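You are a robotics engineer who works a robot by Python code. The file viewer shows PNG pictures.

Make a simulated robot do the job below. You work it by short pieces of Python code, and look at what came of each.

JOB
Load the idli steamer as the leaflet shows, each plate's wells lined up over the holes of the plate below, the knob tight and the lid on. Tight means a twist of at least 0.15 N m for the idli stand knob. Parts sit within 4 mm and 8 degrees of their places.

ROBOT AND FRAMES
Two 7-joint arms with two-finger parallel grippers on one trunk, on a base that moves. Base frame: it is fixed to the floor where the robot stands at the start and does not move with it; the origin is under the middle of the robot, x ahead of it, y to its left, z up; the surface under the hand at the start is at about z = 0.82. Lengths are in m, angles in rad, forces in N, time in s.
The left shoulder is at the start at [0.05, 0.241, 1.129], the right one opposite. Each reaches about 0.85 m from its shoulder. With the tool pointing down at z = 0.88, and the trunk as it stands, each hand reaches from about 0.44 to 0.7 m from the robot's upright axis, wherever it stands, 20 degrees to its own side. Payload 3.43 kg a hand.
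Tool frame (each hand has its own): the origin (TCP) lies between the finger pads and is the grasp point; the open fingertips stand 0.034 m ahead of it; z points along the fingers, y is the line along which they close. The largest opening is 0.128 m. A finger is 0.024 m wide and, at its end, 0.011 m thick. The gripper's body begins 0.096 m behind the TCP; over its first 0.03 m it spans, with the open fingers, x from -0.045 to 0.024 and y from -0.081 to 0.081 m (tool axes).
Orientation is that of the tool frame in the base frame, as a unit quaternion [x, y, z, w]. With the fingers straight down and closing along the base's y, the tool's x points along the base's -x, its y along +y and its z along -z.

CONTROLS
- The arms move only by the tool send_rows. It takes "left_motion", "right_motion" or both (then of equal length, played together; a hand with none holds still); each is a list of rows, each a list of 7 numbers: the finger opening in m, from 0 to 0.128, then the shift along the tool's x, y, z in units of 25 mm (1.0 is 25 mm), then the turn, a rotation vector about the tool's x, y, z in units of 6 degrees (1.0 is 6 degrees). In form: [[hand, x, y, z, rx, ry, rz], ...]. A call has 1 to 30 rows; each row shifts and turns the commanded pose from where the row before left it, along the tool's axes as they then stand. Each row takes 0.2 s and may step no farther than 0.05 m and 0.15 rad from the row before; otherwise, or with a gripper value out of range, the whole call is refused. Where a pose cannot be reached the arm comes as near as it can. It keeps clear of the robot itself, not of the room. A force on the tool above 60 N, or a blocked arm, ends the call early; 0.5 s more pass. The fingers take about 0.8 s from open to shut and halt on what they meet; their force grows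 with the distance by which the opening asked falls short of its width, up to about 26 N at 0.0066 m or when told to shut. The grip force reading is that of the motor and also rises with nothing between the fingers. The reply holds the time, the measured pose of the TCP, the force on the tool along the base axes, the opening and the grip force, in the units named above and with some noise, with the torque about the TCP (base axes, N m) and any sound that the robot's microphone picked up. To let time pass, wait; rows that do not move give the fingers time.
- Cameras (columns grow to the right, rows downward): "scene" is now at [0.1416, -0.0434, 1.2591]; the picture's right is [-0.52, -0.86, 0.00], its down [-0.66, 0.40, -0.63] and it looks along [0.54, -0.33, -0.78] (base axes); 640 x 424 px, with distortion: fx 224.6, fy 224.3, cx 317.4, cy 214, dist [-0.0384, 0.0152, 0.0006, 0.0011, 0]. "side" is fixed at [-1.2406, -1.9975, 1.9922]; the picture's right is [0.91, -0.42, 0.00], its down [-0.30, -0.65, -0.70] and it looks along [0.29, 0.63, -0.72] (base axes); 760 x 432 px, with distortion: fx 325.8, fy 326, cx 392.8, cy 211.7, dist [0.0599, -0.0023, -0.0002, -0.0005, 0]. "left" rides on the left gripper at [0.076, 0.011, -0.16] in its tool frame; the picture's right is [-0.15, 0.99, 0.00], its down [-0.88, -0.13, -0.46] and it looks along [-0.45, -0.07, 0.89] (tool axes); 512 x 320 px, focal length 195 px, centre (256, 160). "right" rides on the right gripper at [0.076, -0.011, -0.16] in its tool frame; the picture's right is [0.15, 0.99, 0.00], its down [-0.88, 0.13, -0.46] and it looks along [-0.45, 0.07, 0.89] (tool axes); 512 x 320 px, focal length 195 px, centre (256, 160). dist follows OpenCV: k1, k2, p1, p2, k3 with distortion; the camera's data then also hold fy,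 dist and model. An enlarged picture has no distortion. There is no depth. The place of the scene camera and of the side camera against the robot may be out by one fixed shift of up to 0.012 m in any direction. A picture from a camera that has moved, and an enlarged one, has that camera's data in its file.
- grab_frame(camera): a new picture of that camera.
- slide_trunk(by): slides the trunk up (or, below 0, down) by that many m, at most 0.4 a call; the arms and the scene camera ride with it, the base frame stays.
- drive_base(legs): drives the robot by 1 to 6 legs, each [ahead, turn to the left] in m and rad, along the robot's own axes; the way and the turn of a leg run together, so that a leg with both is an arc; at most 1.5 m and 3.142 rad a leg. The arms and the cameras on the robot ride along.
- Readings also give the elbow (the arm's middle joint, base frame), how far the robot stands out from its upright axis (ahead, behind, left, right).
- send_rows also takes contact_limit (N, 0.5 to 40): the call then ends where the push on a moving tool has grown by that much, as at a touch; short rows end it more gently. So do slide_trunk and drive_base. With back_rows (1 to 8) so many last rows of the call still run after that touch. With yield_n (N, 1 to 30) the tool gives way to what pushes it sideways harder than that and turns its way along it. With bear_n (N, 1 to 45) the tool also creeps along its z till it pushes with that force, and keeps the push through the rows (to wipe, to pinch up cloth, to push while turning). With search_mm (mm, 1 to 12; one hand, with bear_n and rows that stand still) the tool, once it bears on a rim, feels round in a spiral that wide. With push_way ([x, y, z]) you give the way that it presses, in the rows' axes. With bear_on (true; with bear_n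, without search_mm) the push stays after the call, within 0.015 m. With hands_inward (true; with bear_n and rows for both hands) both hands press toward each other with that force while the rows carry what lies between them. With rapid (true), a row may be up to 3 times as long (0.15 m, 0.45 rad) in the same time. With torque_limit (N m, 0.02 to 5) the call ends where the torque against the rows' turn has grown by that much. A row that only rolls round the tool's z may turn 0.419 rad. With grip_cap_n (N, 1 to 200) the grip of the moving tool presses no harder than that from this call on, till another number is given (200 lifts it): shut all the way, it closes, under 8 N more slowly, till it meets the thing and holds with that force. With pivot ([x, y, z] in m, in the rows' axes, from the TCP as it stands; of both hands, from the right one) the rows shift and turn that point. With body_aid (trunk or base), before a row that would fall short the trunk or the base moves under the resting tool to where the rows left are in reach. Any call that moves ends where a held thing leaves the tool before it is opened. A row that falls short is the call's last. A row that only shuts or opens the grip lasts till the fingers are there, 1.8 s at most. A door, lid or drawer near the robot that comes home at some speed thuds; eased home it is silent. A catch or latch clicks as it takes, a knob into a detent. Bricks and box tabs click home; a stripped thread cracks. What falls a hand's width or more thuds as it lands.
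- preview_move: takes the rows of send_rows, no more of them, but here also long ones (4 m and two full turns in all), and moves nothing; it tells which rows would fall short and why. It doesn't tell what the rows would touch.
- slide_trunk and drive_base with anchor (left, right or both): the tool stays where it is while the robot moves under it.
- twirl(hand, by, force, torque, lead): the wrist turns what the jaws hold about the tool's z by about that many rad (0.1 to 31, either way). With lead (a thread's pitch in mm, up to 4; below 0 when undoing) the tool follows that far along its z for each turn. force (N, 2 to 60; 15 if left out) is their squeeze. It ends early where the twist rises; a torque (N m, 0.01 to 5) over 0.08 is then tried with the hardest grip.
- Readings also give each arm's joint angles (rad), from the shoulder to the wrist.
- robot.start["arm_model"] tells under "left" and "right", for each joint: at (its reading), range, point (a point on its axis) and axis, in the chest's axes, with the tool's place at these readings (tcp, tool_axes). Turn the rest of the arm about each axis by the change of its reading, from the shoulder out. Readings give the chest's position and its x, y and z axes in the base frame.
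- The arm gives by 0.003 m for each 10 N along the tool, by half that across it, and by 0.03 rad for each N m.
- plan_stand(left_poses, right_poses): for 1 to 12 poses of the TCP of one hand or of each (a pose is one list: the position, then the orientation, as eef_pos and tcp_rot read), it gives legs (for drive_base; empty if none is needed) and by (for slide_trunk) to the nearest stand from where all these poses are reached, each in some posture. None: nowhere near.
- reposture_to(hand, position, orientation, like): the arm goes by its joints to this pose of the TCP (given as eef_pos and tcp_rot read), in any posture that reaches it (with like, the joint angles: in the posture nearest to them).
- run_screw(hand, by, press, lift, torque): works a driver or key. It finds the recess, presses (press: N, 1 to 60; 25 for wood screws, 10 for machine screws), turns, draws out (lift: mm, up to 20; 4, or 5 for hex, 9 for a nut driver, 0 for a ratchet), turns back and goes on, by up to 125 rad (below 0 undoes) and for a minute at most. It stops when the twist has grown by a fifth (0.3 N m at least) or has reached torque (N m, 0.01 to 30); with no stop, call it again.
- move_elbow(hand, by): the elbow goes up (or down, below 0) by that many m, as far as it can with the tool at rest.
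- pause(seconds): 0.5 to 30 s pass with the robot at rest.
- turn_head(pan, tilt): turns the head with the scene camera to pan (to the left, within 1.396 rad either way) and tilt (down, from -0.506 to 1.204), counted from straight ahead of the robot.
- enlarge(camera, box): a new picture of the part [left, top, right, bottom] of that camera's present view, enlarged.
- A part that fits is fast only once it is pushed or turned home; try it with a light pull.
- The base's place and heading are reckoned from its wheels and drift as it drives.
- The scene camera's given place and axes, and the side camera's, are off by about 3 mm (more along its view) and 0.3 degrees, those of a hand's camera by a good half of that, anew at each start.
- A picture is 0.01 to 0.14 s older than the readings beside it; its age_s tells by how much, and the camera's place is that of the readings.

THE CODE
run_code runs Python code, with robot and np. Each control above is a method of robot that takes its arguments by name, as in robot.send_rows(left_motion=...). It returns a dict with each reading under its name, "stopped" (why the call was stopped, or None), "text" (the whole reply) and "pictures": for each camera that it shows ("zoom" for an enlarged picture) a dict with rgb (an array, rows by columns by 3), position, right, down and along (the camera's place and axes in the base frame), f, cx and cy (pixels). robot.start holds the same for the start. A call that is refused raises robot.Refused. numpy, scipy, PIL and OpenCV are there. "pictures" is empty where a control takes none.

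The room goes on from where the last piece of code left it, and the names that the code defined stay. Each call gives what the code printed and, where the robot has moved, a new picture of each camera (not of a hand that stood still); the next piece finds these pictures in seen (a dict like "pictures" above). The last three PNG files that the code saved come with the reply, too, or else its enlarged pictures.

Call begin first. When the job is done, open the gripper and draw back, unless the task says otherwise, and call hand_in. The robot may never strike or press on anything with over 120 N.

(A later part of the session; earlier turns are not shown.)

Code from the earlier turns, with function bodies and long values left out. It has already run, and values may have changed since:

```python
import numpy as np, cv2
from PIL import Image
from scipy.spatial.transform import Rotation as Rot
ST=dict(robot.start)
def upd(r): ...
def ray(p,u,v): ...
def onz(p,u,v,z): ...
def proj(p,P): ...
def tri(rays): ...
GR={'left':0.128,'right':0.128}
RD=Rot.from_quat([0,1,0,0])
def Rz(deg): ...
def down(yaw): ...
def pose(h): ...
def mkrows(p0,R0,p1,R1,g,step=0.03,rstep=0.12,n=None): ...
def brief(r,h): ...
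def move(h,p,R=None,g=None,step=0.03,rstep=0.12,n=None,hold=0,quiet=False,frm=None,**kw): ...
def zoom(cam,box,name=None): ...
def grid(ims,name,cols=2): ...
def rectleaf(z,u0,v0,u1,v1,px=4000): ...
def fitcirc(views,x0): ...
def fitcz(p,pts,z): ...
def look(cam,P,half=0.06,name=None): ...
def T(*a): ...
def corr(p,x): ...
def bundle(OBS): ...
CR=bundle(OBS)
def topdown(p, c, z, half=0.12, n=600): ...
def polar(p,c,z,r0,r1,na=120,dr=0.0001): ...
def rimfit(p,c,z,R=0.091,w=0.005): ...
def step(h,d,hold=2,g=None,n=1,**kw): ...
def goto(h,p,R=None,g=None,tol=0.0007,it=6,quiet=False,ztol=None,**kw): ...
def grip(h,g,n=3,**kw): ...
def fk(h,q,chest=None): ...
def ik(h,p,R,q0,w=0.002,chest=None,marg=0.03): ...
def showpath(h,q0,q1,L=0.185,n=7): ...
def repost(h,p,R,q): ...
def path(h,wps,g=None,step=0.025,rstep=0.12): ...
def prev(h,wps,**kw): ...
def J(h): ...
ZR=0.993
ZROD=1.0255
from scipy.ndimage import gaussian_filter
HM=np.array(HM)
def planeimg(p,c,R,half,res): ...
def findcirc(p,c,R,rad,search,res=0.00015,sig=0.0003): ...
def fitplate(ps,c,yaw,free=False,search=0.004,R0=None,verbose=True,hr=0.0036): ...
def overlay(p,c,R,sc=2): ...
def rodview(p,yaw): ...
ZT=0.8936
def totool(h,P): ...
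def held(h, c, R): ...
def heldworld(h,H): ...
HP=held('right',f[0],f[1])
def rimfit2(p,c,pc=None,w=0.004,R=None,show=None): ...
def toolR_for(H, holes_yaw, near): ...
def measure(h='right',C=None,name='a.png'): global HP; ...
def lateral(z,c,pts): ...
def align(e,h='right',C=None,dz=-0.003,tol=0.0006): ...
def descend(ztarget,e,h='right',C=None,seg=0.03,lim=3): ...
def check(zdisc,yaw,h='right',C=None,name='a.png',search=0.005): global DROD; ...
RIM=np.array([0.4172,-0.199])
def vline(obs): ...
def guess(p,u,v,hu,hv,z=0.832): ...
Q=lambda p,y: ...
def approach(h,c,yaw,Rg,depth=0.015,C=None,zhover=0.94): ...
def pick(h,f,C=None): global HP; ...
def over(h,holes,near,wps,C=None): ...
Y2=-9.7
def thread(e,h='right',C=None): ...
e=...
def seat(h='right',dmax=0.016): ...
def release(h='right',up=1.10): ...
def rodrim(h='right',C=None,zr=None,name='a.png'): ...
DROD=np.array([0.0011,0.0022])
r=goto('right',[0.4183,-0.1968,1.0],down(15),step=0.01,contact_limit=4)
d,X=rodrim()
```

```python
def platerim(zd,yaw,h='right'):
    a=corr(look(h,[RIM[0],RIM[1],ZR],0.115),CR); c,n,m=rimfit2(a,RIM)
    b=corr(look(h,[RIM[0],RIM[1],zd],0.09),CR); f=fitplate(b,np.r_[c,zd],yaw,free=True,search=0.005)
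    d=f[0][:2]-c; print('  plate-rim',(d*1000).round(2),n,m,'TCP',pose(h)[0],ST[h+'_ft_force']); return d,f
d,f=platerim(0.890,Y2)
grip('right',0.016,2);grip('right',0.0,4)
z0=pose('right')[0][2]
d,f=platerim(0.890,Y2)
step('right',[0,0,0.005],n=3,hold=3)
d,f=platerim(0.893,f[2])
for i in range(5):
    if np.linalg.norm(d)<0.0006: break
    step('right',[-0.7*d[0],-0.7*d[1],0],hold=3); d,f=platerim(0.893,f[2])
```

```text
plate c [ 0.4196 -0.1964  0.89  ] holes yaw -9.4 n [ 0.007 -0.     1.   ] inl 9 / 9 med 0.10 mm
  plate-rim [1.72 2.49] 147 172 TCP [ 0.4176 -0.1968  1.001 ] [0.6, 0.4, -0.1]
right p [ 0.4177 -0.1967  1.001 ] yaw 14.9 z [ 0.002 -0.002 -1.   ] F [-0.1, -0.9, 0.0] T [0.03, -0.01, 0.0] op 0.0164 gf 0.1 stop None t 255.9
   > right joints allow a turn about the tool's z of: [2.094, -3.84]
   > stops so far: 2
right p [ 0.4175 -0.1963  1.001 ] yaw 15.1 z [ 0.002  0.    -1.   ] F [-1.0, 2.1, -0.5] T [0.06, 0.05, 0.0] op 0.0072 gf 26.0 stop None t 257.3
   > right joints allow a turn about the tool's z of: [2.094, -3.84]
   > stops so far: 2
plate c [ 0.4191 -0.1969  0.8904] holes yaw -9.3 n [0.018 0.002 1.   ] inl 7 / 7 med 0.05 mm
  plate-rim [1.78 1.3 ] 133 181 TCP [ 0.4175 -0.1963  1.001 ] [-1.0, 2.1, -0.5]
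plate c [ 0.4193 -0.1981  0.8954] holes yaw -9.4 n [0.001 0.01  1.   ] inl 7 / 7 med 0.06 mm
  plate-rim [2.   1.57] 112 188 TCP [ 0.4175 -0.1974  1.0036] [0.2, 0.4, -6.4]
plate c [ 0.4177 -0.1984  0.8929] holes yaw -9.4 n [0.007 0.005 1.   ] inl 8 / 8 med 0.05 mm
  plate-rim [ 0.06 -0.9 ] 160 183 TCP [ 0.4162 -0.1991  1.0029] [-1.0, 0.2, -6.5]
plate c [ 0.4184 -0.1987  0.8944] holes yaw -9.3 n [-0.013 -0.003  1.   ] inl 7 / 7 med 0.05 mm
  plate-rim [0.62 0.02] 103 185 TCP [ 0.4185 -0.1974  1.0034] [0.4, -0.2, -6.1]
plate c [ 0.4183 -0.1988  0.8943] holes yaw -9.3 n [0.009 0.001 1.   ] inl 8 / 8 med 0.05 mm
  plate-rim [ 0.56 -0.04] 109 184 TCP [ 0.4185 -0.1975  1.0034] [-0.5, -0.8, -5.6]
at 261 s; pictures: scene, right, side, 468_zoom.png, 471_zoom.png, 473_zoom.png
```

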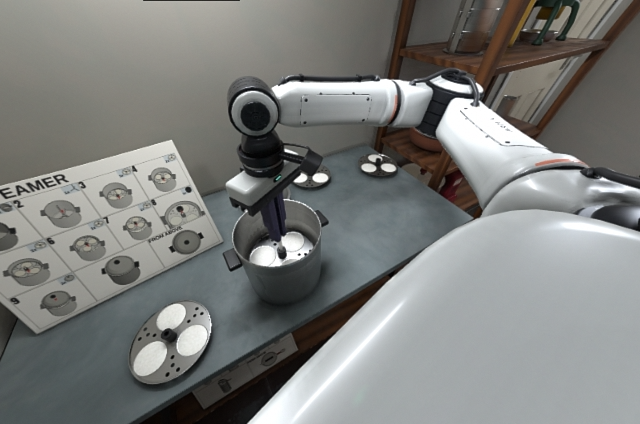

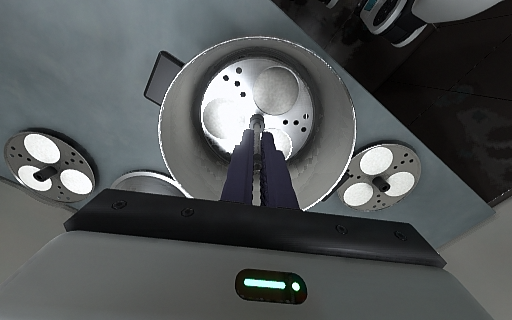

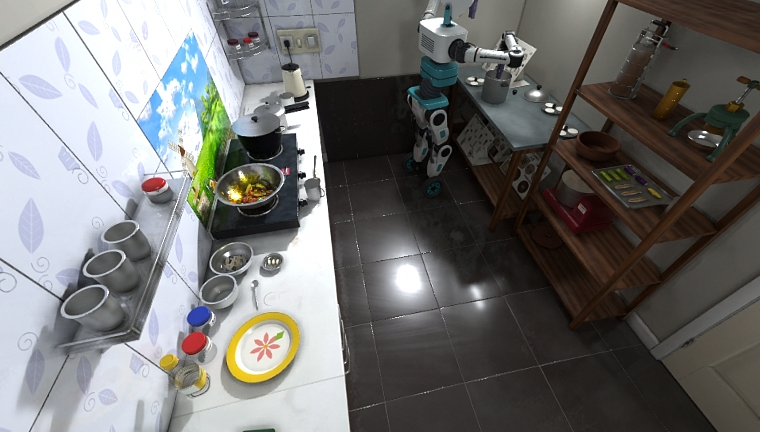

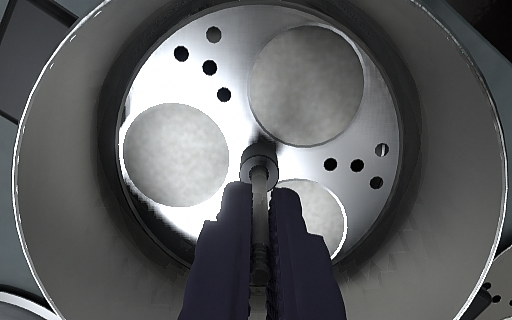

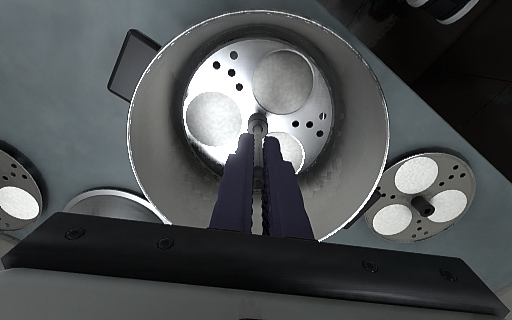

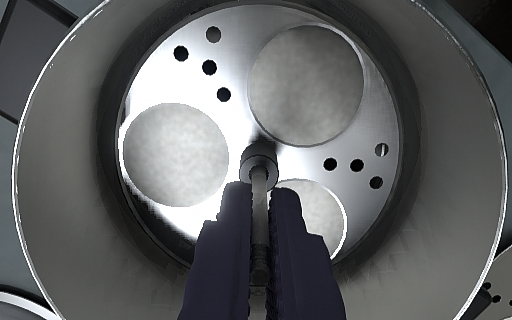

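```python
for i in range(8):
    step('right',[0,0,-0.001]); upd(robot.pause(seconds=0.5)); print(ST['right_eef_pos'],ST['right_ft_force'])
    if ST['right_ft_force'][2]>-1.5: break
grip('right',0.016,3);grip('right',0.04,2)
p=pose('right')[0]; r=move('right',[p[0],p[1],1.10],step=0.015,hold=1); grip('right',0.11,3)
DROD=np.zeros(2); d,X=rodrim(); DROD=d; platerim(0.890,Y2)
print(ST['left_eef_pos'],ST['left_elbow'],ST['left_joint angles'])
```

```text
[0.4173, -0.1979, 1.0035] [0.8, 1.0, -5.0]
[0.4163, -0.1974, 1.0021] [-0.8, -0.1, -5.7]
[0.4162, -0.1971, 1.0014] [0.4, -0.4, -6.2]
[0.4165, -0.1972, 1.0011] [-0.5, 0.2, -3.6]
[0.4171, -0.1975, 1.0] [-1.4, 0.8, -0.7]
right p [ 0.4171 -0.1975  1.    ] yaw 14.9 z [ 0.002  0.    -1.   ] F [-0.3, -0.4, -0.1] T [0.0, 0.0, 0.0] op 0.0166 gf 0.0 stop None t 268.5
   > right joints allow a turn about the tool's z of: [2.094, -3.84]
   > stops so far: 2
right p [ 0.4171 -0.1975  0.9999] yaw 14.9 z [ 0.002  0.    -1.   ] F [-0.4, -0.1, 1.0] T [-0.01, -0.01, 0.01] op 0.0402 gf 0.2 stop None t 269.5
   > right joints allow a turn about the tool's z of: [2.094, -3.84]
   > stops so far: 2
right p [ 0.4154 -0.1978  1.1023] yaw 14.9 z [ 0.002  0.    -1.   ] F [0.2, 0.1, -0.4] T [-0.02, 0.0, 0.01] op 0.0402 gf 0.1 stop None t 271.3
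   > right joints allow a turn about the tool's z of: [2.094, -3.84]
   > stops so far: 2
right p [ 0.4156 -0.1978  1.1023] yaw 14.9 z [ 0.002  0.    -1.   ] F [-0.2, 0.0, -0.1] T [0.0, 0.03, 0.0] op 0.1101 gf 0.0 stop None t 272.6
   > right joints allow a turn about the tool's z of: [2.094, -3.84]
   > stops so far: 2
rim [ 0.4168 -0.1993] 208 223 rod [ 0.4159 -0.1993  1.0255] rod-rim [-0.9  0. ] score 0.80 TCP [ 0.4156 -0.1978  1.1023]
plate c [ 0.4164 -0.199   0.8895] holes yaw -9.4 n [0.009 0.003 1.   ] inl 10 / 10 med 0.05 mm
  plate-rim [-0.43  0.27] 208 222 TCP [ 0.4156 -0.1978  1.1023] [-0.2, 0.0, -0.1]
[0.3394, 0.1195, 1.3083] [0.2248, 0.3743, 1.4327] [2.48, 0.504, -1.644, 1.58, 2.398, -1.906, 1.189]
at 273 s; pictures: scene, right, side, a.png
```

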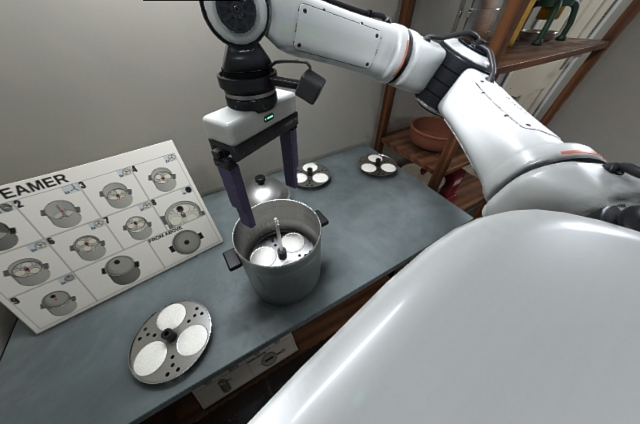

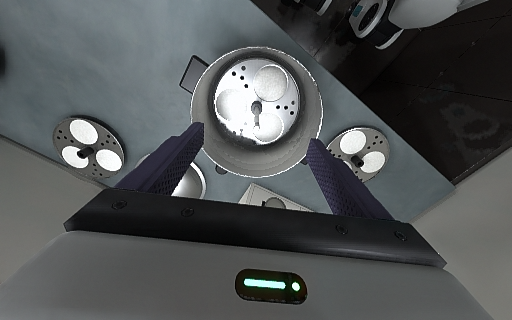

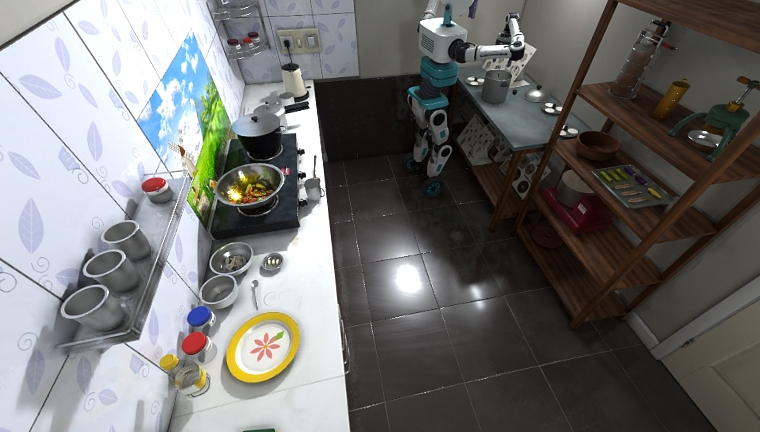

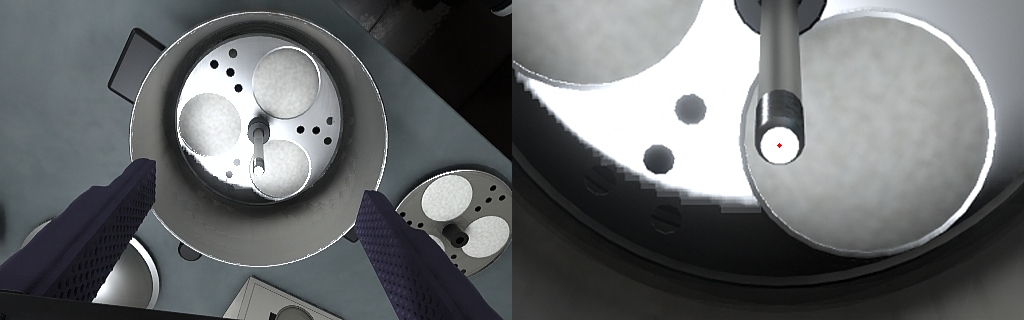

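```python
wp=[([0.45,-0.03,1.09],down(10)),([0.45,0.079,0.99],down(10)),([0.45,0.079,0.878],down(10))]
prev('right',wp)
r=move('right',*wp[0],g=0.11,step=0.02,hold=2);J('right')
z=corr(look('right',[0.45,0.079,0.832],0.1,'a.png'),CR)
def findplate(z,c0,rng=0.012):
    X,s=findcirc(z,c0,Rot.identity(),0.0775,rng,res=0.0005,sig=0.0007)
    im,g,ok=planeimg(z,X,Rot.identity(),0.08,0.0005);G=im.astype(float).mean(2);D=abs(gaussian_filter(G,3)-gaussian_filter(G,10))
    best=max((np.median([D[int(round(160+p[1]/0.0005)),int(round(160+p[0]/0.0005))] for p in Rz(y).apply(HM)]),y) for y in range(-60,60))
    return X,best[1]
c,y=findplate(z,[0.45,0.079,0.832]);print(c,y)
f1=fitplate(z,c,y,search=0.005); Image.fromarray(overlay(z,f1[0],f1[1])).save('a.png')
```

```text
preview 12 every row is in reach
right p [ 0.4487 -0.0298  1.0872] yaw 9.9 z [ 0.  0. -1.] F [0.7, -0.4, -0.6] T [0.03, -0.02, 0.0] op 0.1101 gf 0.1 stop None t 275.0
   > right joints allow a turn about the tool's z of: [1.92, -4.014]
   > stops so far: 2
   q [1.724, 0.279, -1.426, 1.55, 1.717, -1.759, 1.122] elbow [0.3482, -0.3065, 1.2647] chest [-0.001, -0.0005, 1.2152]
[0.45  0.081 0.832] 42
plate c [0.4502 0.0809 0.832 ] holes yaw 42.0 n [0. 0. 1.] inl 9 / 9 med 0.03 mm
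at 275 s; pictures: scene, right, side, a.png
```

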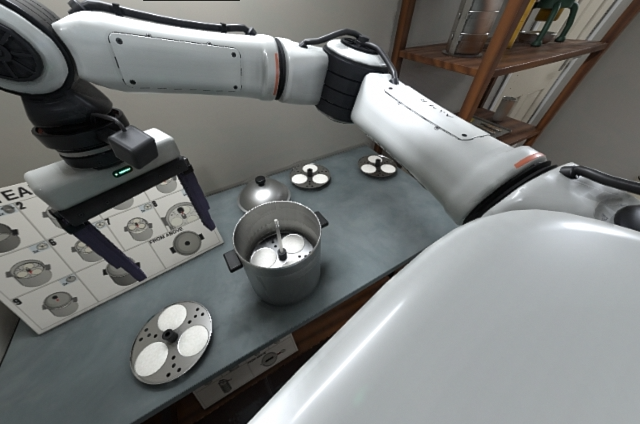

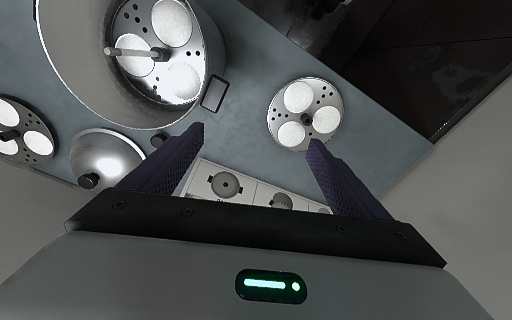

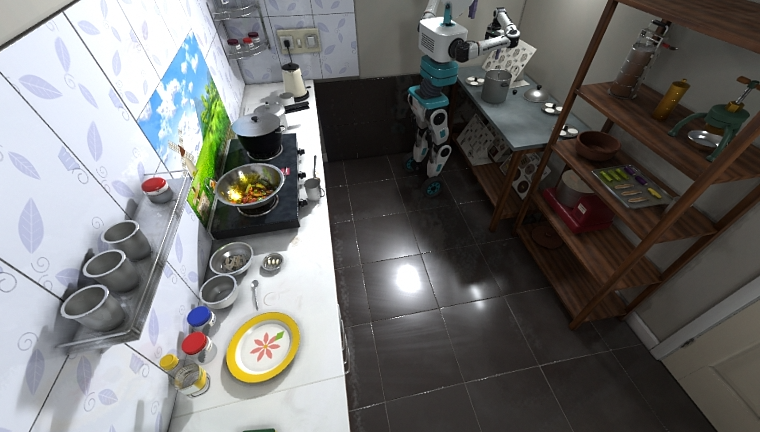

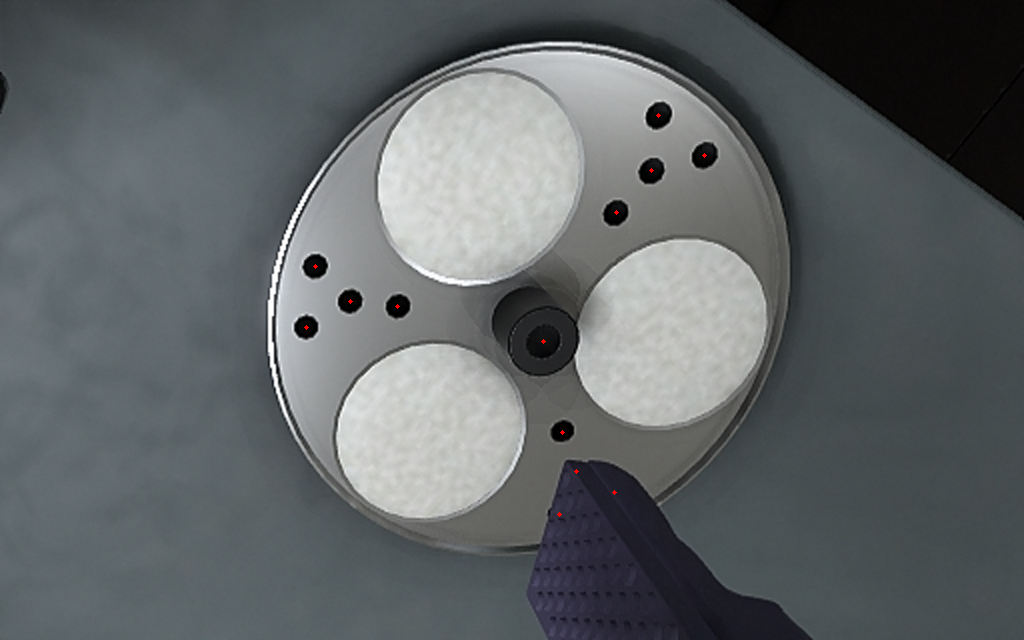

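```python
def clearance(h='right'):
    _,_,pts=fk(h,ST[h+'_joint angles']); tip=np.r_[RIM,1.03]; best=9
    for a,b in ((pts[1],pts[3]),(pts[3],pts[5])):
        for t in np.linspace(0,1,30):
            P=a+(b-a)*t; rr=np.hypot(*(P[:2]-RIM)); best=min(best,np.linalg.norm(P-tip),np.hypot(max(0,rr-0.091),P[2]-ZR))
    print('   arm axis to pot/rod %.3f'%best); return best
r=move('right',[0.45,0.06,1.03],down(20.7),g=0.044,step=0.02);J('right');clearance()
r=move('right',[0.45,0.081,0.96],down(20.7),step=0.015);J('right')
if clearance()>0.14:
    f=approach('right',f1[0],f1[2],down(20.7),depth=0.017);clearance()
```

```text
right p [0.4497 0.0593 1.0304] yaw 20.9 z [ 0.002  0.002 -1.   ] F [-0.3, -1.2, -0.1] T [0.0, -0.01, -0.01] op 0.0442 gf 0.1 stop None t 276.6
   > right joints allow a turn about the tool's z of: [2.094, -3.84]
   > stops so far: 2
   q [1.644, 0.014, -1.477, 1.335, 1.621, -1.679, 0.963] elbow [0.3572, -0.2261, 1.2319] chest [-0.0004, -0.001, 1.2081]
   arm axis to pot/rod 0.212
right p [0.4525 0.081  0.9606] yaw 20.9 z [ 0.  0. -1.] F [0.0, -0.2, -1.1] T [-0.03, 0.0, 0.0] op 0.0442 gf 0.2 stop None t 278.1
   > right joints allow a turn about the tool's z of: [2.094, -3.84]
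   > stops so far: 2
   q [1.541, -0.056, -1.569, 1.264, 1.543, -1.566, 0.955] elbow [0.3576, -0.2037, 1.1993] chest [-0.0003, -0.0009, 1.2084]
   arm axis to pot/rod 0.178
right p [0.4473 0.0811 0.9399] yaw 20.9 z [ 0.  0. -1.] F [-0.4, -0.5, 0.4] T [-0.02, -0.02, 0.02] op 0.0442 gf 0.1 stop None t 278.9
   > right joints allow a turn about the tool's z of: [2.094, -3.84]
   > stops so far: 2
   q [1.504, -0.054, -1.592, 1.276, 1.513, -1.536, 0.965] elbow [0.3574, -0.2033, 1.1884] chest [-0.0003, -0.0009, 1.2084]
plate c [0.4492 0.0789 0.8325] holes yaw 42.0 n [0.001 0.008 1.   ] inl 12 / 12 med 0.03 mm
right p [0.4489 0.0793 0.876 ] yaw 20.9 z [-0.002  0.002 -1.   ] F [-0.5, -1.0, 0.0] T [-0.01, -0.01, 0.01] op 0.0442 gf 0.0 stop None t 284.5
   > right joints allow a turn about the tool's z of: [2.094, -3.84]
   > stops so far: 2
   elbow [0.3516, -0.2012, 1.1577] err [-0.3  0.4 -0.6]
   q [1.403, -0.059, -1.672, 1.236, 1.442, -1.431, 0.949] elbow [0.3516, -0.2012, 1.1577] chest [-0.0005, 0.0001, 1.2107]
plate c [0.4497 0.0783 0.8322] holes yaw 42.0 n [0.005 0.005 1.   ] inl 12 / 12 med 0.04 mm
in tool [-0.0004 -0.0013  0.0438]
   arm axis to pot/rod 0.136
at 285 s; pictures: scene, right, side, a.png
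```

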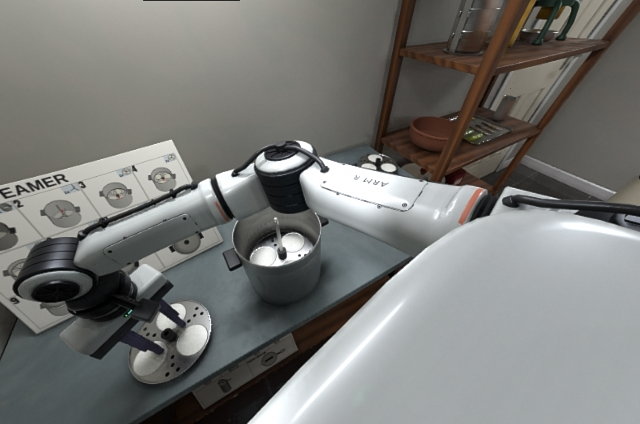

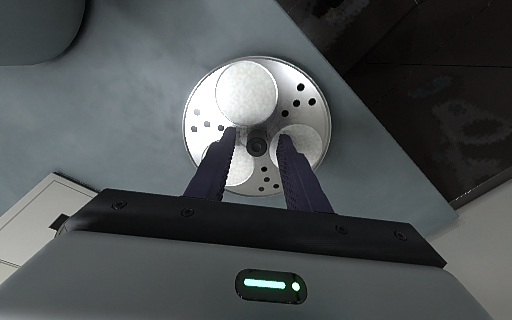

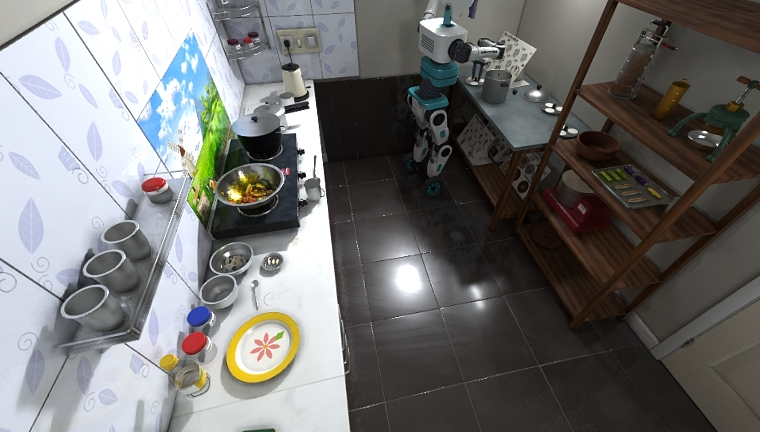

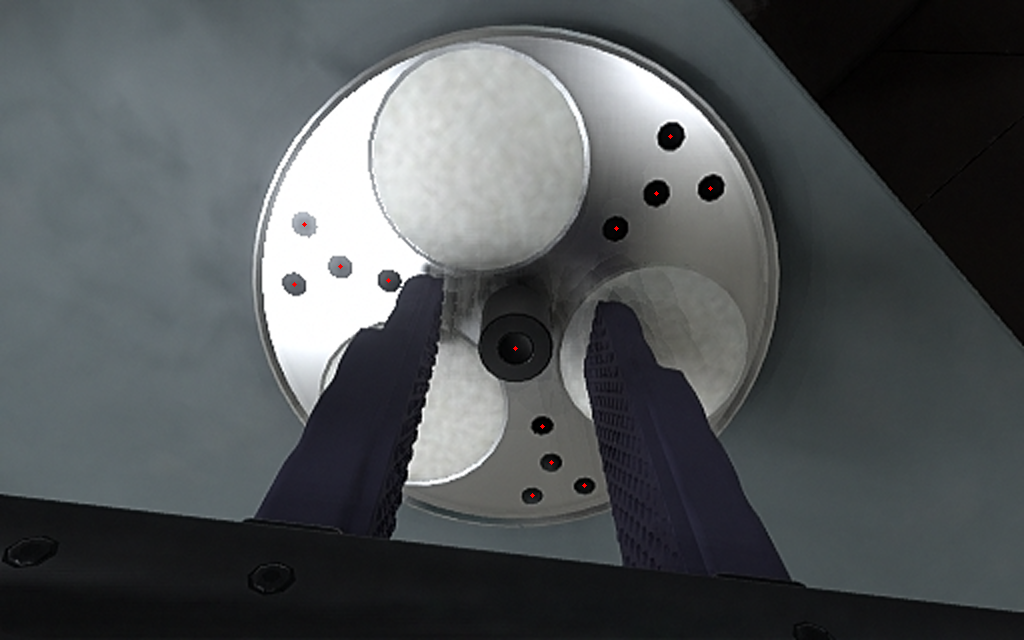

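```python
def toolR_for(H,holes_yaw,near,base=None):
    # keep the tool as it gripped (vertical) unless the plate is clearly tilted; only the yaw is set
    Rp=(base if base is not None else down(0))*H[1]; x=Rp.apply([1,0,0]); y0=np.degrees(np.arctan2(x[1],x[0])); n=Rp.apply([0,0,1])
    if np.hypot(n[0],n[1])>0.04: print('PLATE TILTED',n)
    yaw=(holes_yaw-y0-near+60)%120-60+near
    return Rz(yaw)*(base if base is not None else down(0))
f=pick('right',f)
Y3=50.4
e=over('right',Y3,28,[([0.47,0.04,1.02],down(22)),([0.47,-0.03,1.078],down(25)),([0.46,-0.08,1.11],down(28))])
if e is not None: e=thread(e)
```

```text
right p [0.4489 0.0794 0.876 ] yaw 20.9 z [-0.002  0.002 -1.   ] F [-0.2, -0.2, -0.3] T [0.05, 0.0, 0.02] op 0.0283 gf 0.1 stop None t 285.5
   > right joints allow a turn about the tool's z of: [2.094, -3.84]
   > stops so far: 2
right p [0.4489 0.0792 0.876 ] yaw 20.9 z [-0.002  0.002 -1.   ] F [-0.3, -0.1, -0.4] T [0.02, 0.03, 0.05] op 0.0206 gf 25.9 stop None t 286.9
   > right joints allow a turn about the tool's z of: [2.094, -3.84]
   > stops so far: 2
right p [0.4488 0.0802 0.907 ] yaw 20.9 z [-0.002  0.002 -1.   ] F [0.1, 0.0, -1.5] T [0.01, 0.0, -0.02] op 0.0206 gf 25.8 stop None t 288.8
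   > right joints allow a turn about the tool's z of: [2.094, -3.84]
   > stops so far: 2
plate c [0.449  0.0788 0.8642] holes yaw 41.9 n [0.009 0.01  1.   ] inl 10 / 10 med 0.08 mm
in tool [ 0.0003 -0.0015  0.0428] [-0.01   0.008 -1.   ]
preview 16 every row is in reach
right p [0.471  0.0379 1.019 ] yaw 21.9 z [ 0.003 -0.006 -1.   ] F [0.2, -0.1, -1.4] T [0.02, -0.02, 0.01] op 0.0206 gf 26.1 stop None t 290.8
   > right joints allow a turn about the tool's z of: [2.094, -3.84]
   > stops so far: 2
   q [1.627, 0.054, -1.494, 1.312, 1.597, -1.665, 0.88] elbow [0.3583, -0.2375, 1.2291] chest [0.0005, 0.0009, 1.2092]
right p [ 0.4708 -0.0289  1.0777] yaw 25.0 z [-0.002 -0.    -1.   ] F [0.0, -0.7, -1.7] T [-0.02, 0.01, 0.03] op 0.0206 gf 25.2 stop None t 292.3
   > right joints allow a turn about the tool's z of: [2.269, -3.665]
   > stops so far: 2
   q [1.728, 0.248, -1.436, 1.447, 1.705, -1.763, 0.789] elbow [0.3524, -0.2983, 1.2569] chest [-0.0001, -0.0004, 1.2061]
right p [ 0.4567 -0.0818  1.1096] yaw 28.1 z [ 0.001  0.002 -1.   ] F [0.0, -0.5, -1.2] T [-0.01, -0.01, 0.03] op 0.0206 gf 25.7 stop None t 293.5
   > right joints allow a turn about the tool's z of: [2.269, -3.665]
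   > stops so far: 2
   q [1.801, 0.414, -1.445, 1.581, 1.787, -1.78, 0.714] elbow [0.3331, -0.3496, 1.2784] chest [0.0011, -0.0006, 1.21]
right p [ 0.4186 -0.1959  1.1027] yaw 29.1 z [-0.001 -0.004 -1.   ] F [0.1, -0.6, -1.3] T [-0.03, 0.0, -0.01] op 0.0206 gf 26.2 stop None t 295.4
   > right joints allow a turn about the tool's z of: [2.443, -3.665]
   > stops so far: 2
   q [1.785, 0.792, -1.414, 1.873, 1.813, -1.824, 0.614] elbow [0.2759, -0.448, 1.2612] chest [0.0012, -0.0004, 1.2097]
plate c [ 0.4199 -0.1968  1.0615] holes yaw 50.2 n [-0.002  0.012  1.   ] inl 9 / 9 med 0.08 mm
rim [ 0.4175 -0.1987] 48 55 bore [ 0.4199 -0.1969  1.0565] needed shift mm [-3.3  -1.84] TCP [ 0.4186 -0.1959  1.1027]
right p [ 0.414  -0.1984  1.0825] yaw 29.4 z [-0.001  0.002 -1.   ] F [-0.1, 0.5, -2.3] T [-0.01, 0.0, -0.03] op 0.0206 gf 26.4 stop None t 298.4
   > right joints allow a turn about the tool's z of: [2.443, -3.665]
   > stops so far: 2
   elbow [0.2702, -0.4565, 1.2513] err [-0.9 -0.1  0.3]
plate c [ 0.4148 -0.1981  1.0386] holes yaw 50.4 n [-0.01  0.01  1.  ] inl 9 / 9 med 0.08 mm
rim [ 0.4169 -0.1986] 50 59 bore [ 0.4149 -0.1981  1.0336] needed shift mm [ 1.1  -0.42] TCP [ 0.414  -0.1984  1.0825]
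plate c [ 0.4157 -0.1986  1.04  ] holes yaw 50.4 n [-0.011  0.007  1.   ] inl 9 / 9 med 0.07 mm
rim [ 0.4171 -0.1985] 46 55 bore [ 0.4158 -0.1986  1.035 ] needed shift mm [0.37 0.15] TCP [ 0.4145 -0.1988  1.0815]
right p [ 0.4136 -0.1983  1.0549] yaw 29.4 z [-0.001  0.002 -1.   ] F [-0.5, 0.2, -2.5] T [0.0, 0.01, 0.0] op 0.0206 gf 26.6 stop None t 303.3
   > right joints allow a turn about the tool's z of: [2.443, -3.491]
   > stops so far: 2
plate c [ 0.4158 -0.1978  1.0102] holes yaw 50.6 n [0.005 0.003 1.   ] inl 9 / 9 med 0.06 mm
rim [ 0.4174 -0.1978] 123 136 bore [ 0.4158 -0.1978  1.0052] needed shift mm [ 0.69 -0.04] TCP [ 0.4136 -0.1983  1.055 ]
at 304 s; pictures: scene, right, side, a.png
```

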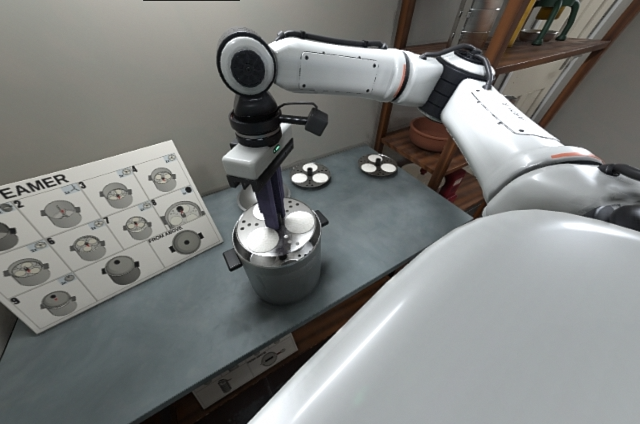

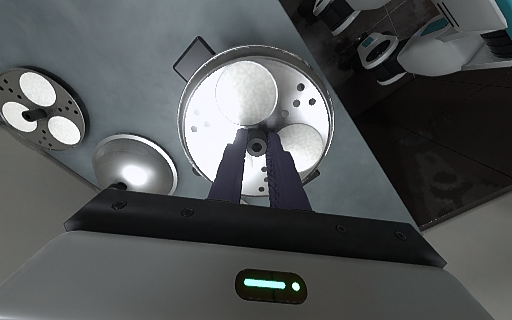

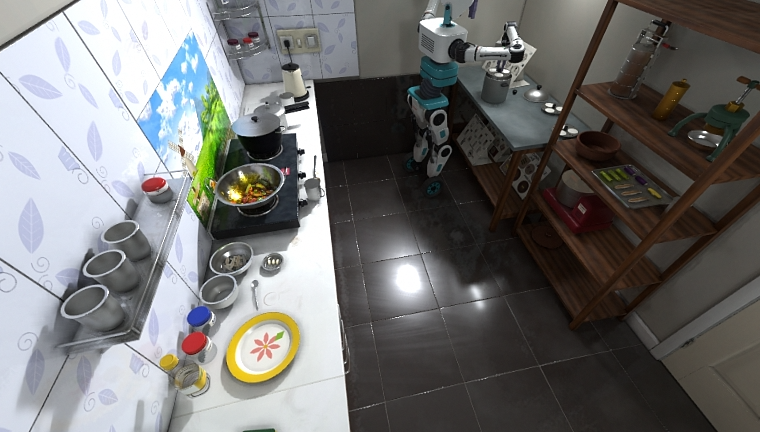

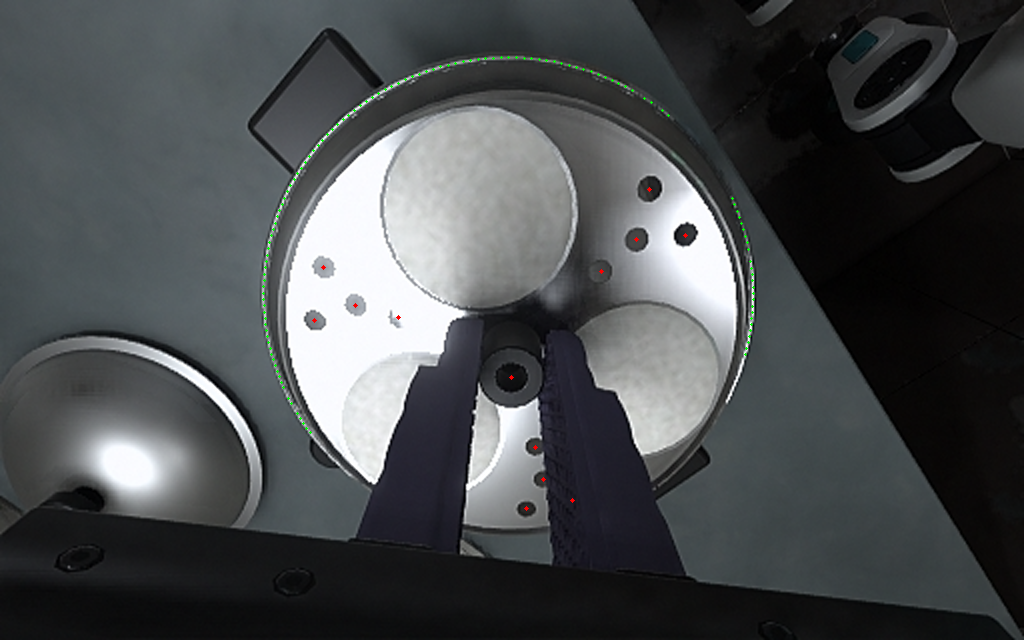

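```python
e,r=descend(0.921+0.044+0.008,e)
if not r['stopped']:
    r=seat()
    if r['stopped']:
        zd=heldworld('right',HP)[0][2];print('disc z',zd)
        if abs(zd-0.921)<0.004:
            release(); d,X=rodrim(); DROD=d; platerim(0.921,Y3)
```

```text
[0.4141, -0.199, 1.0259] [-0.1, -0.9, -1.4] None
plate c [ 0.4151 -0.1981  0.9813] holes yaw 50.6 n [0.002 0.004 1.   ] inl 9 / 9 med 0.12 mm
rim [ 0.4174 -0.1975] 153 189 bore [ 0.4151 -0.1981  0.9763] needed shift mm [1.42 0.59] TCP [ 0.4141 -0.199   1.0259]
[0.4136, -0.1974, 0.9944] [0.1, -1.0, -2.6] None
plate c [ 0.4164 -0.1997  0.9517] holes yaw 50.6 n [ 0.011 -0.004  1.   ] inl 9 / 9 med 0.15 mm
rim [ 0.4176 -0.1999] 143 189 bore [ 0.4163 -0.1997  0.9467] needed shift mm [ 0.43 -0.19] TCP [ 0.4136 -0.1974  0.9944]
[0.4141, -0.1988, 0.973] [-0.2, 0.2, -1.6] None
plate c [ 0.4167 -0.1986  0.9309] holes yaw 50.7 n [ 0.006 -0.003  1.   ] inl 8 / 8 med 0.06 mm
rim [ 0.4173 -0.1978] 93 147 bore [ 0.4167 -0.1986  0.9259] needed shift mm [-0.31  0.84] TCP [ 0.4141 -0.1988  0.973 ]
right p [ 0.4138 -0.1972  0.9641] yaw 29.4 z [ 0.005  0.005 -1.   ] F [-0.1, -0.9, 0.2] T [-0.04, 0.03, 0.0] op 0.0206 gf 25.9 stop stopped in row 10 (right hand): the force on the tool changed by as much as was asked; the commanded pose now lies on the row's line, as far along as the tool got t 313.1
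   > right joints allow a turn about the tool's z of: [2.269, -3.491]
   > stops so far: 2
   > stopped in row 10 (right hand): the force on the tool changed by as much as was asked; the commanded pose now lies on the row's line, as far along as the tool got
disc z 0.9220245384437931
right p [ 0.4142 -0.1976  0.9641] yaw 29.4 z [ 0.005  0.005 -1.   ] F [0.7, -0.4, 0.4] T [-0.02, 0.01, -0.01] op 0.0353 gf 0.0 stop None t 315.2
   > right joints allow a turn about the tool's z of: [2.269, -3.491]
   > stops so far: 2
right p [ 0.4139 -0.1971  1.1004] yaw 29.4 z [ 0.005  0.005 -1.   ] F [0.0, -0.2, -0.3] T [0.0, 0.01, 0.01] op 0.0353 gf 0.1 stop None t 318.0
   > right joints allow a turn about the tool's z of: [2.443, -3.665]
   > stops so far: 2
right p [ 0.4139 -0.197   1.1003] yaw 29.4 z [ 0.005  0.005 -1.   ] F [-0.1, 0.2, -0.3] T [0.02, -0.01, -0.01] op 0.1095 gf 0.0 stop None t 319.3
   > right joints allow a turn about the tool's z of: [2.443, -3.665]
   > stops so far: 2
rim [ 0.4184 -0.1988] 209 222 rod [ 0.4161 -0.1983  1.0255] rod-rim [-2.3  0.5] score 0.80 TCP [ 0.4139 -0.197   1.1003]
plate c [ 0.4166 -0.1975  0.9199] holes yaw 50.6 n [-0.     0.006  1.   ] inl 12 / 12 med 0.11 mm
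  plate-rim [-1.82  1.33] 210 221 TCP [ 0.4139 -0.197   1.1003] [-0.1, 0.2, -0.3]
at 319 s; pictures: scene, right, side, a.png
```

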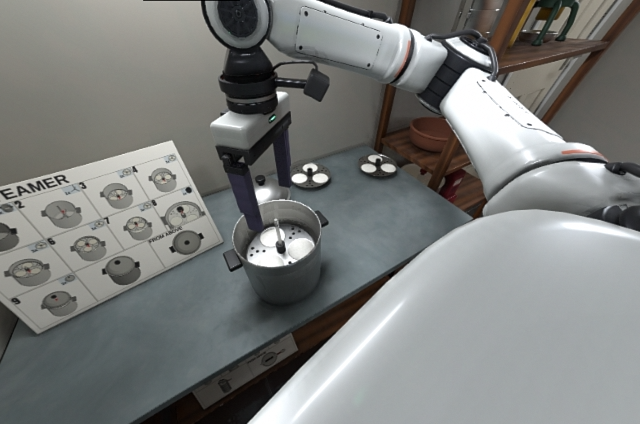

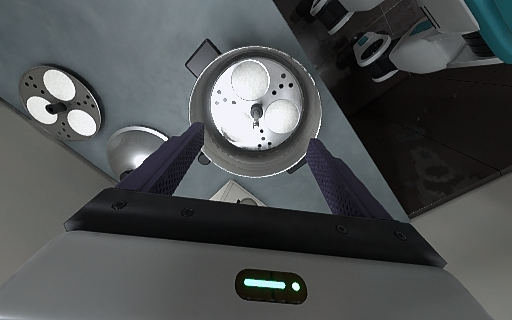

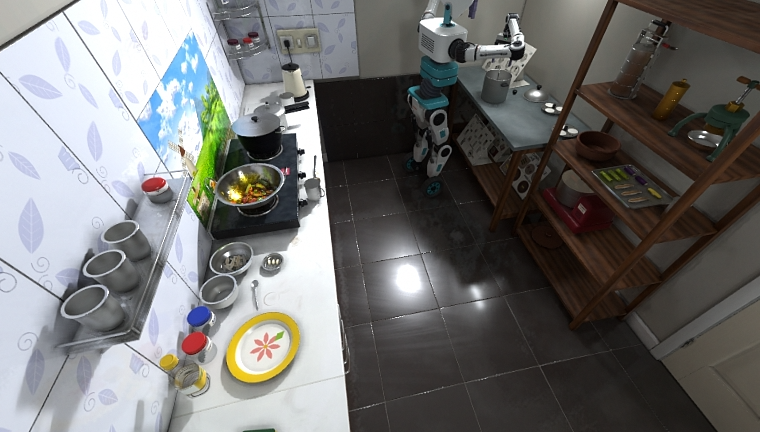

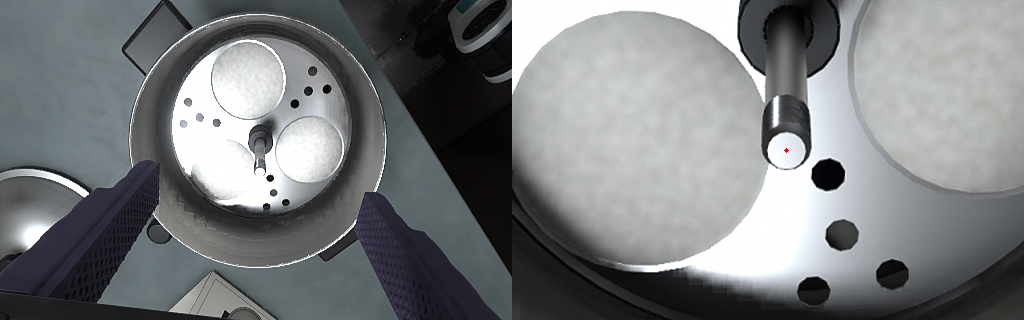

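```python
def lean(yaw,t): return Rz(yaw)*Rot.from_euler('y',-t,degrees=True)*RD
def tcp_for(c,Rg,depth=0.014,dz=0): return np.array([c[0],c[1],ZT-0.034-depth+dz])-Rg.apply([0,0,0.034])
P5=np.array([0.681,-0.521,0.832]);P4=np.array([0.546,-0.769,0.832])
r=move('right',[0.46,-0.40,1.10],down(0),g=0.1,step=0.025);J('right')
r=move('right',[0.52,-0.47,1.0],lean(-24,15),step=0.025,hold=2);J('right')
for P,R_ in ((P5,lean(-24,28)),(P4,lean(-47,35))):
    prev('right',[(tcp_for(P,R_,dz=0.06),R_),(tcp_for(P,R_),R_)])
    q,e=ik('right',tcp_for(P,R_),R_,np.array(ST['right_joint angles']));print(q.round(2),e,fk('right',q)[2][[3,5]].round(3))
z=corr(look('right',P5,0.1),CR); c,y=findplate(z,P5);print(c,y)
f5=fitplate(z,c,y,search=0.005); Image.fromarray(overlay(z,f5[0],f5[1])).save('a.png')
```

```text
right p [ 0.4599 -0.399   1.1008] yaw -0.1 z [-0.004  0.002 -1.   ] F [-0.2, -0.2, -0.1] T [0.02, 0.0, 0.02] op 0.0995 gf 0.2 stop None t 321.7
   > right joints allow a turn about the tool's z of: [2.443, -3.491]
   > stops so far: 2
   q [1.731, 1.127, -1.4, 1.587, 1.651, -1.888, 0.482] elbow [0.1986, -0.5119, 1.2415] chest [0.0015, -0.0, 1.2152]
right p [ 0.5198 -0.4754  1.0028] yaw -24.2 z [ 0.241 -0.113 -0.964] F [-0.5, 0.2, 1.3] T [-0.01, 0.02, -0.02] op 0.0995 gf 0.0 stop None t 323.4
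   > right joints allow a turn about the tool's z of: [2.269, -3.665]
   > stops so far: 2
   q [1.515, 1.227, -1.449, 1.559, 1.365, -1.445, 0.759] elbow [0.1722, -0.5231, 1.2107] chest [0.0014, 0.0001, 1.2152]
preview 7 every row is in reach
[ 1.29  0.8  -1.49  0.8   1.27 -0.91  0.53] 4.967950766195433e-05 [[ 0.273 -0.449  1.152]
 [ 0.565 -0.47   1.084]]
preview 10 every row is in reach
[ 1.16  1.12 -1.48  0.69  1.36 -0.71  0.55] 5.751940494433731e-05 [[ 0.192 -0.512  1.157]
 [ 0.44  -0.656  1.067]]
[ 0.6815 -0.523   0.832 ] -12
too few holes 0
Traceback (most recent call last):
  File "code67", line 11, in <module>
    f5=fitplate(z,c,y,search=0.005); Image.fromarray(overlay(z,f5[0],f5[1])).save('a.png')
                                                               ~~^^^
TypeError: 'NoneType' object is not subscriptable
at 323 s; pictures: scene, right, side, 567_zoom.png
```

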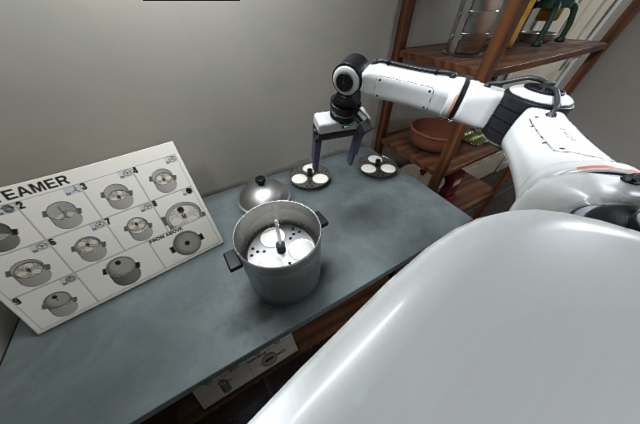

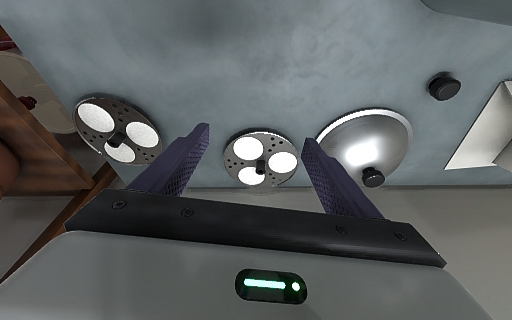

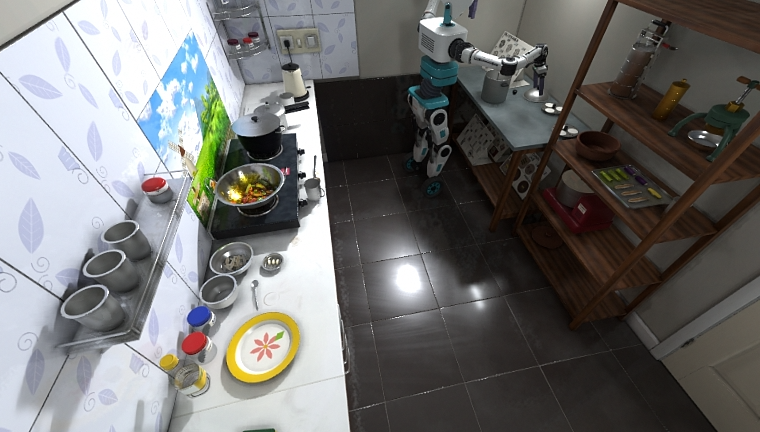

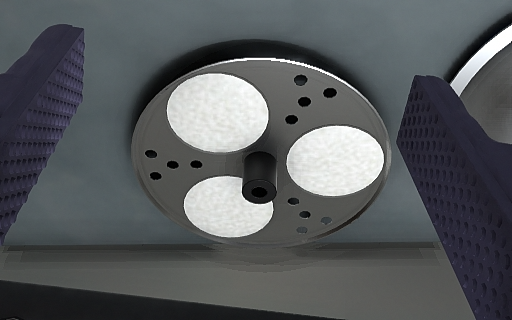

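```python
c,y=guess(z,259,192,304,102);f5=fitplate(z,c,y,search=0.005)
z4=corr(look('right',P4,0.1),CR)
ZL1=corr(look('right',[0.69,-0.32,0.85],0.11),CR)
ZK1=corr(look('right',[0.598,-0.211,0.835],0.04),CR)
ZL1s=look('scene',[0.69,-0.32,0.86],0.08)
grid([z4,ZL1,ZK1,ZL1s],'b.png')
R5=lean(-24,28)
r=move('right',tcp_for(f5[0],R5,dz=0.06),R5,g=0.044,step=0.02,hold=2);J('right')
z=corr(look('right',f5[0],0.1),CR); f5=fitplate(z,f5[0],f5[2],free=True,search=0.005);Image.fromarray(overlay(z,f5[0],f5[1])).save('a.png')
```

```text
plate c [ 0.6842 -0.5219  0.832 ] holes yaw 137.1 n [0. 0. 1.] inl 11 / 11 med 0.20 mm
right p [ 0.6687 -0.5118  0.9325] yaw -23.8 z [ 0.427 -0.185 -0.885] F [-0.6, 0.0, -0.4] T [-0.01, 0.03, -0.01] op 0.0438 gf 0.1 stop None t 325.8
   > right joints allow a turn about the tool's z of: [2.443, -3.491]
   > stops so far: 2
   q [1.424, 0.833, -1.541, 0.866, 1.309, -1.016, 0.529] elbow [0.2714, -0.4585, 1.178] chest [-0.0018, -0.0007, 1.211]
plate c [ 0.6838 -0.522   0.834 ] holes yaw 137.2 n [ 0.007 -0.004  1.   ] inl 11 / 11 med 0.06 mm
at 326 s; pictures: scene, right, side, b.png, a.png
```

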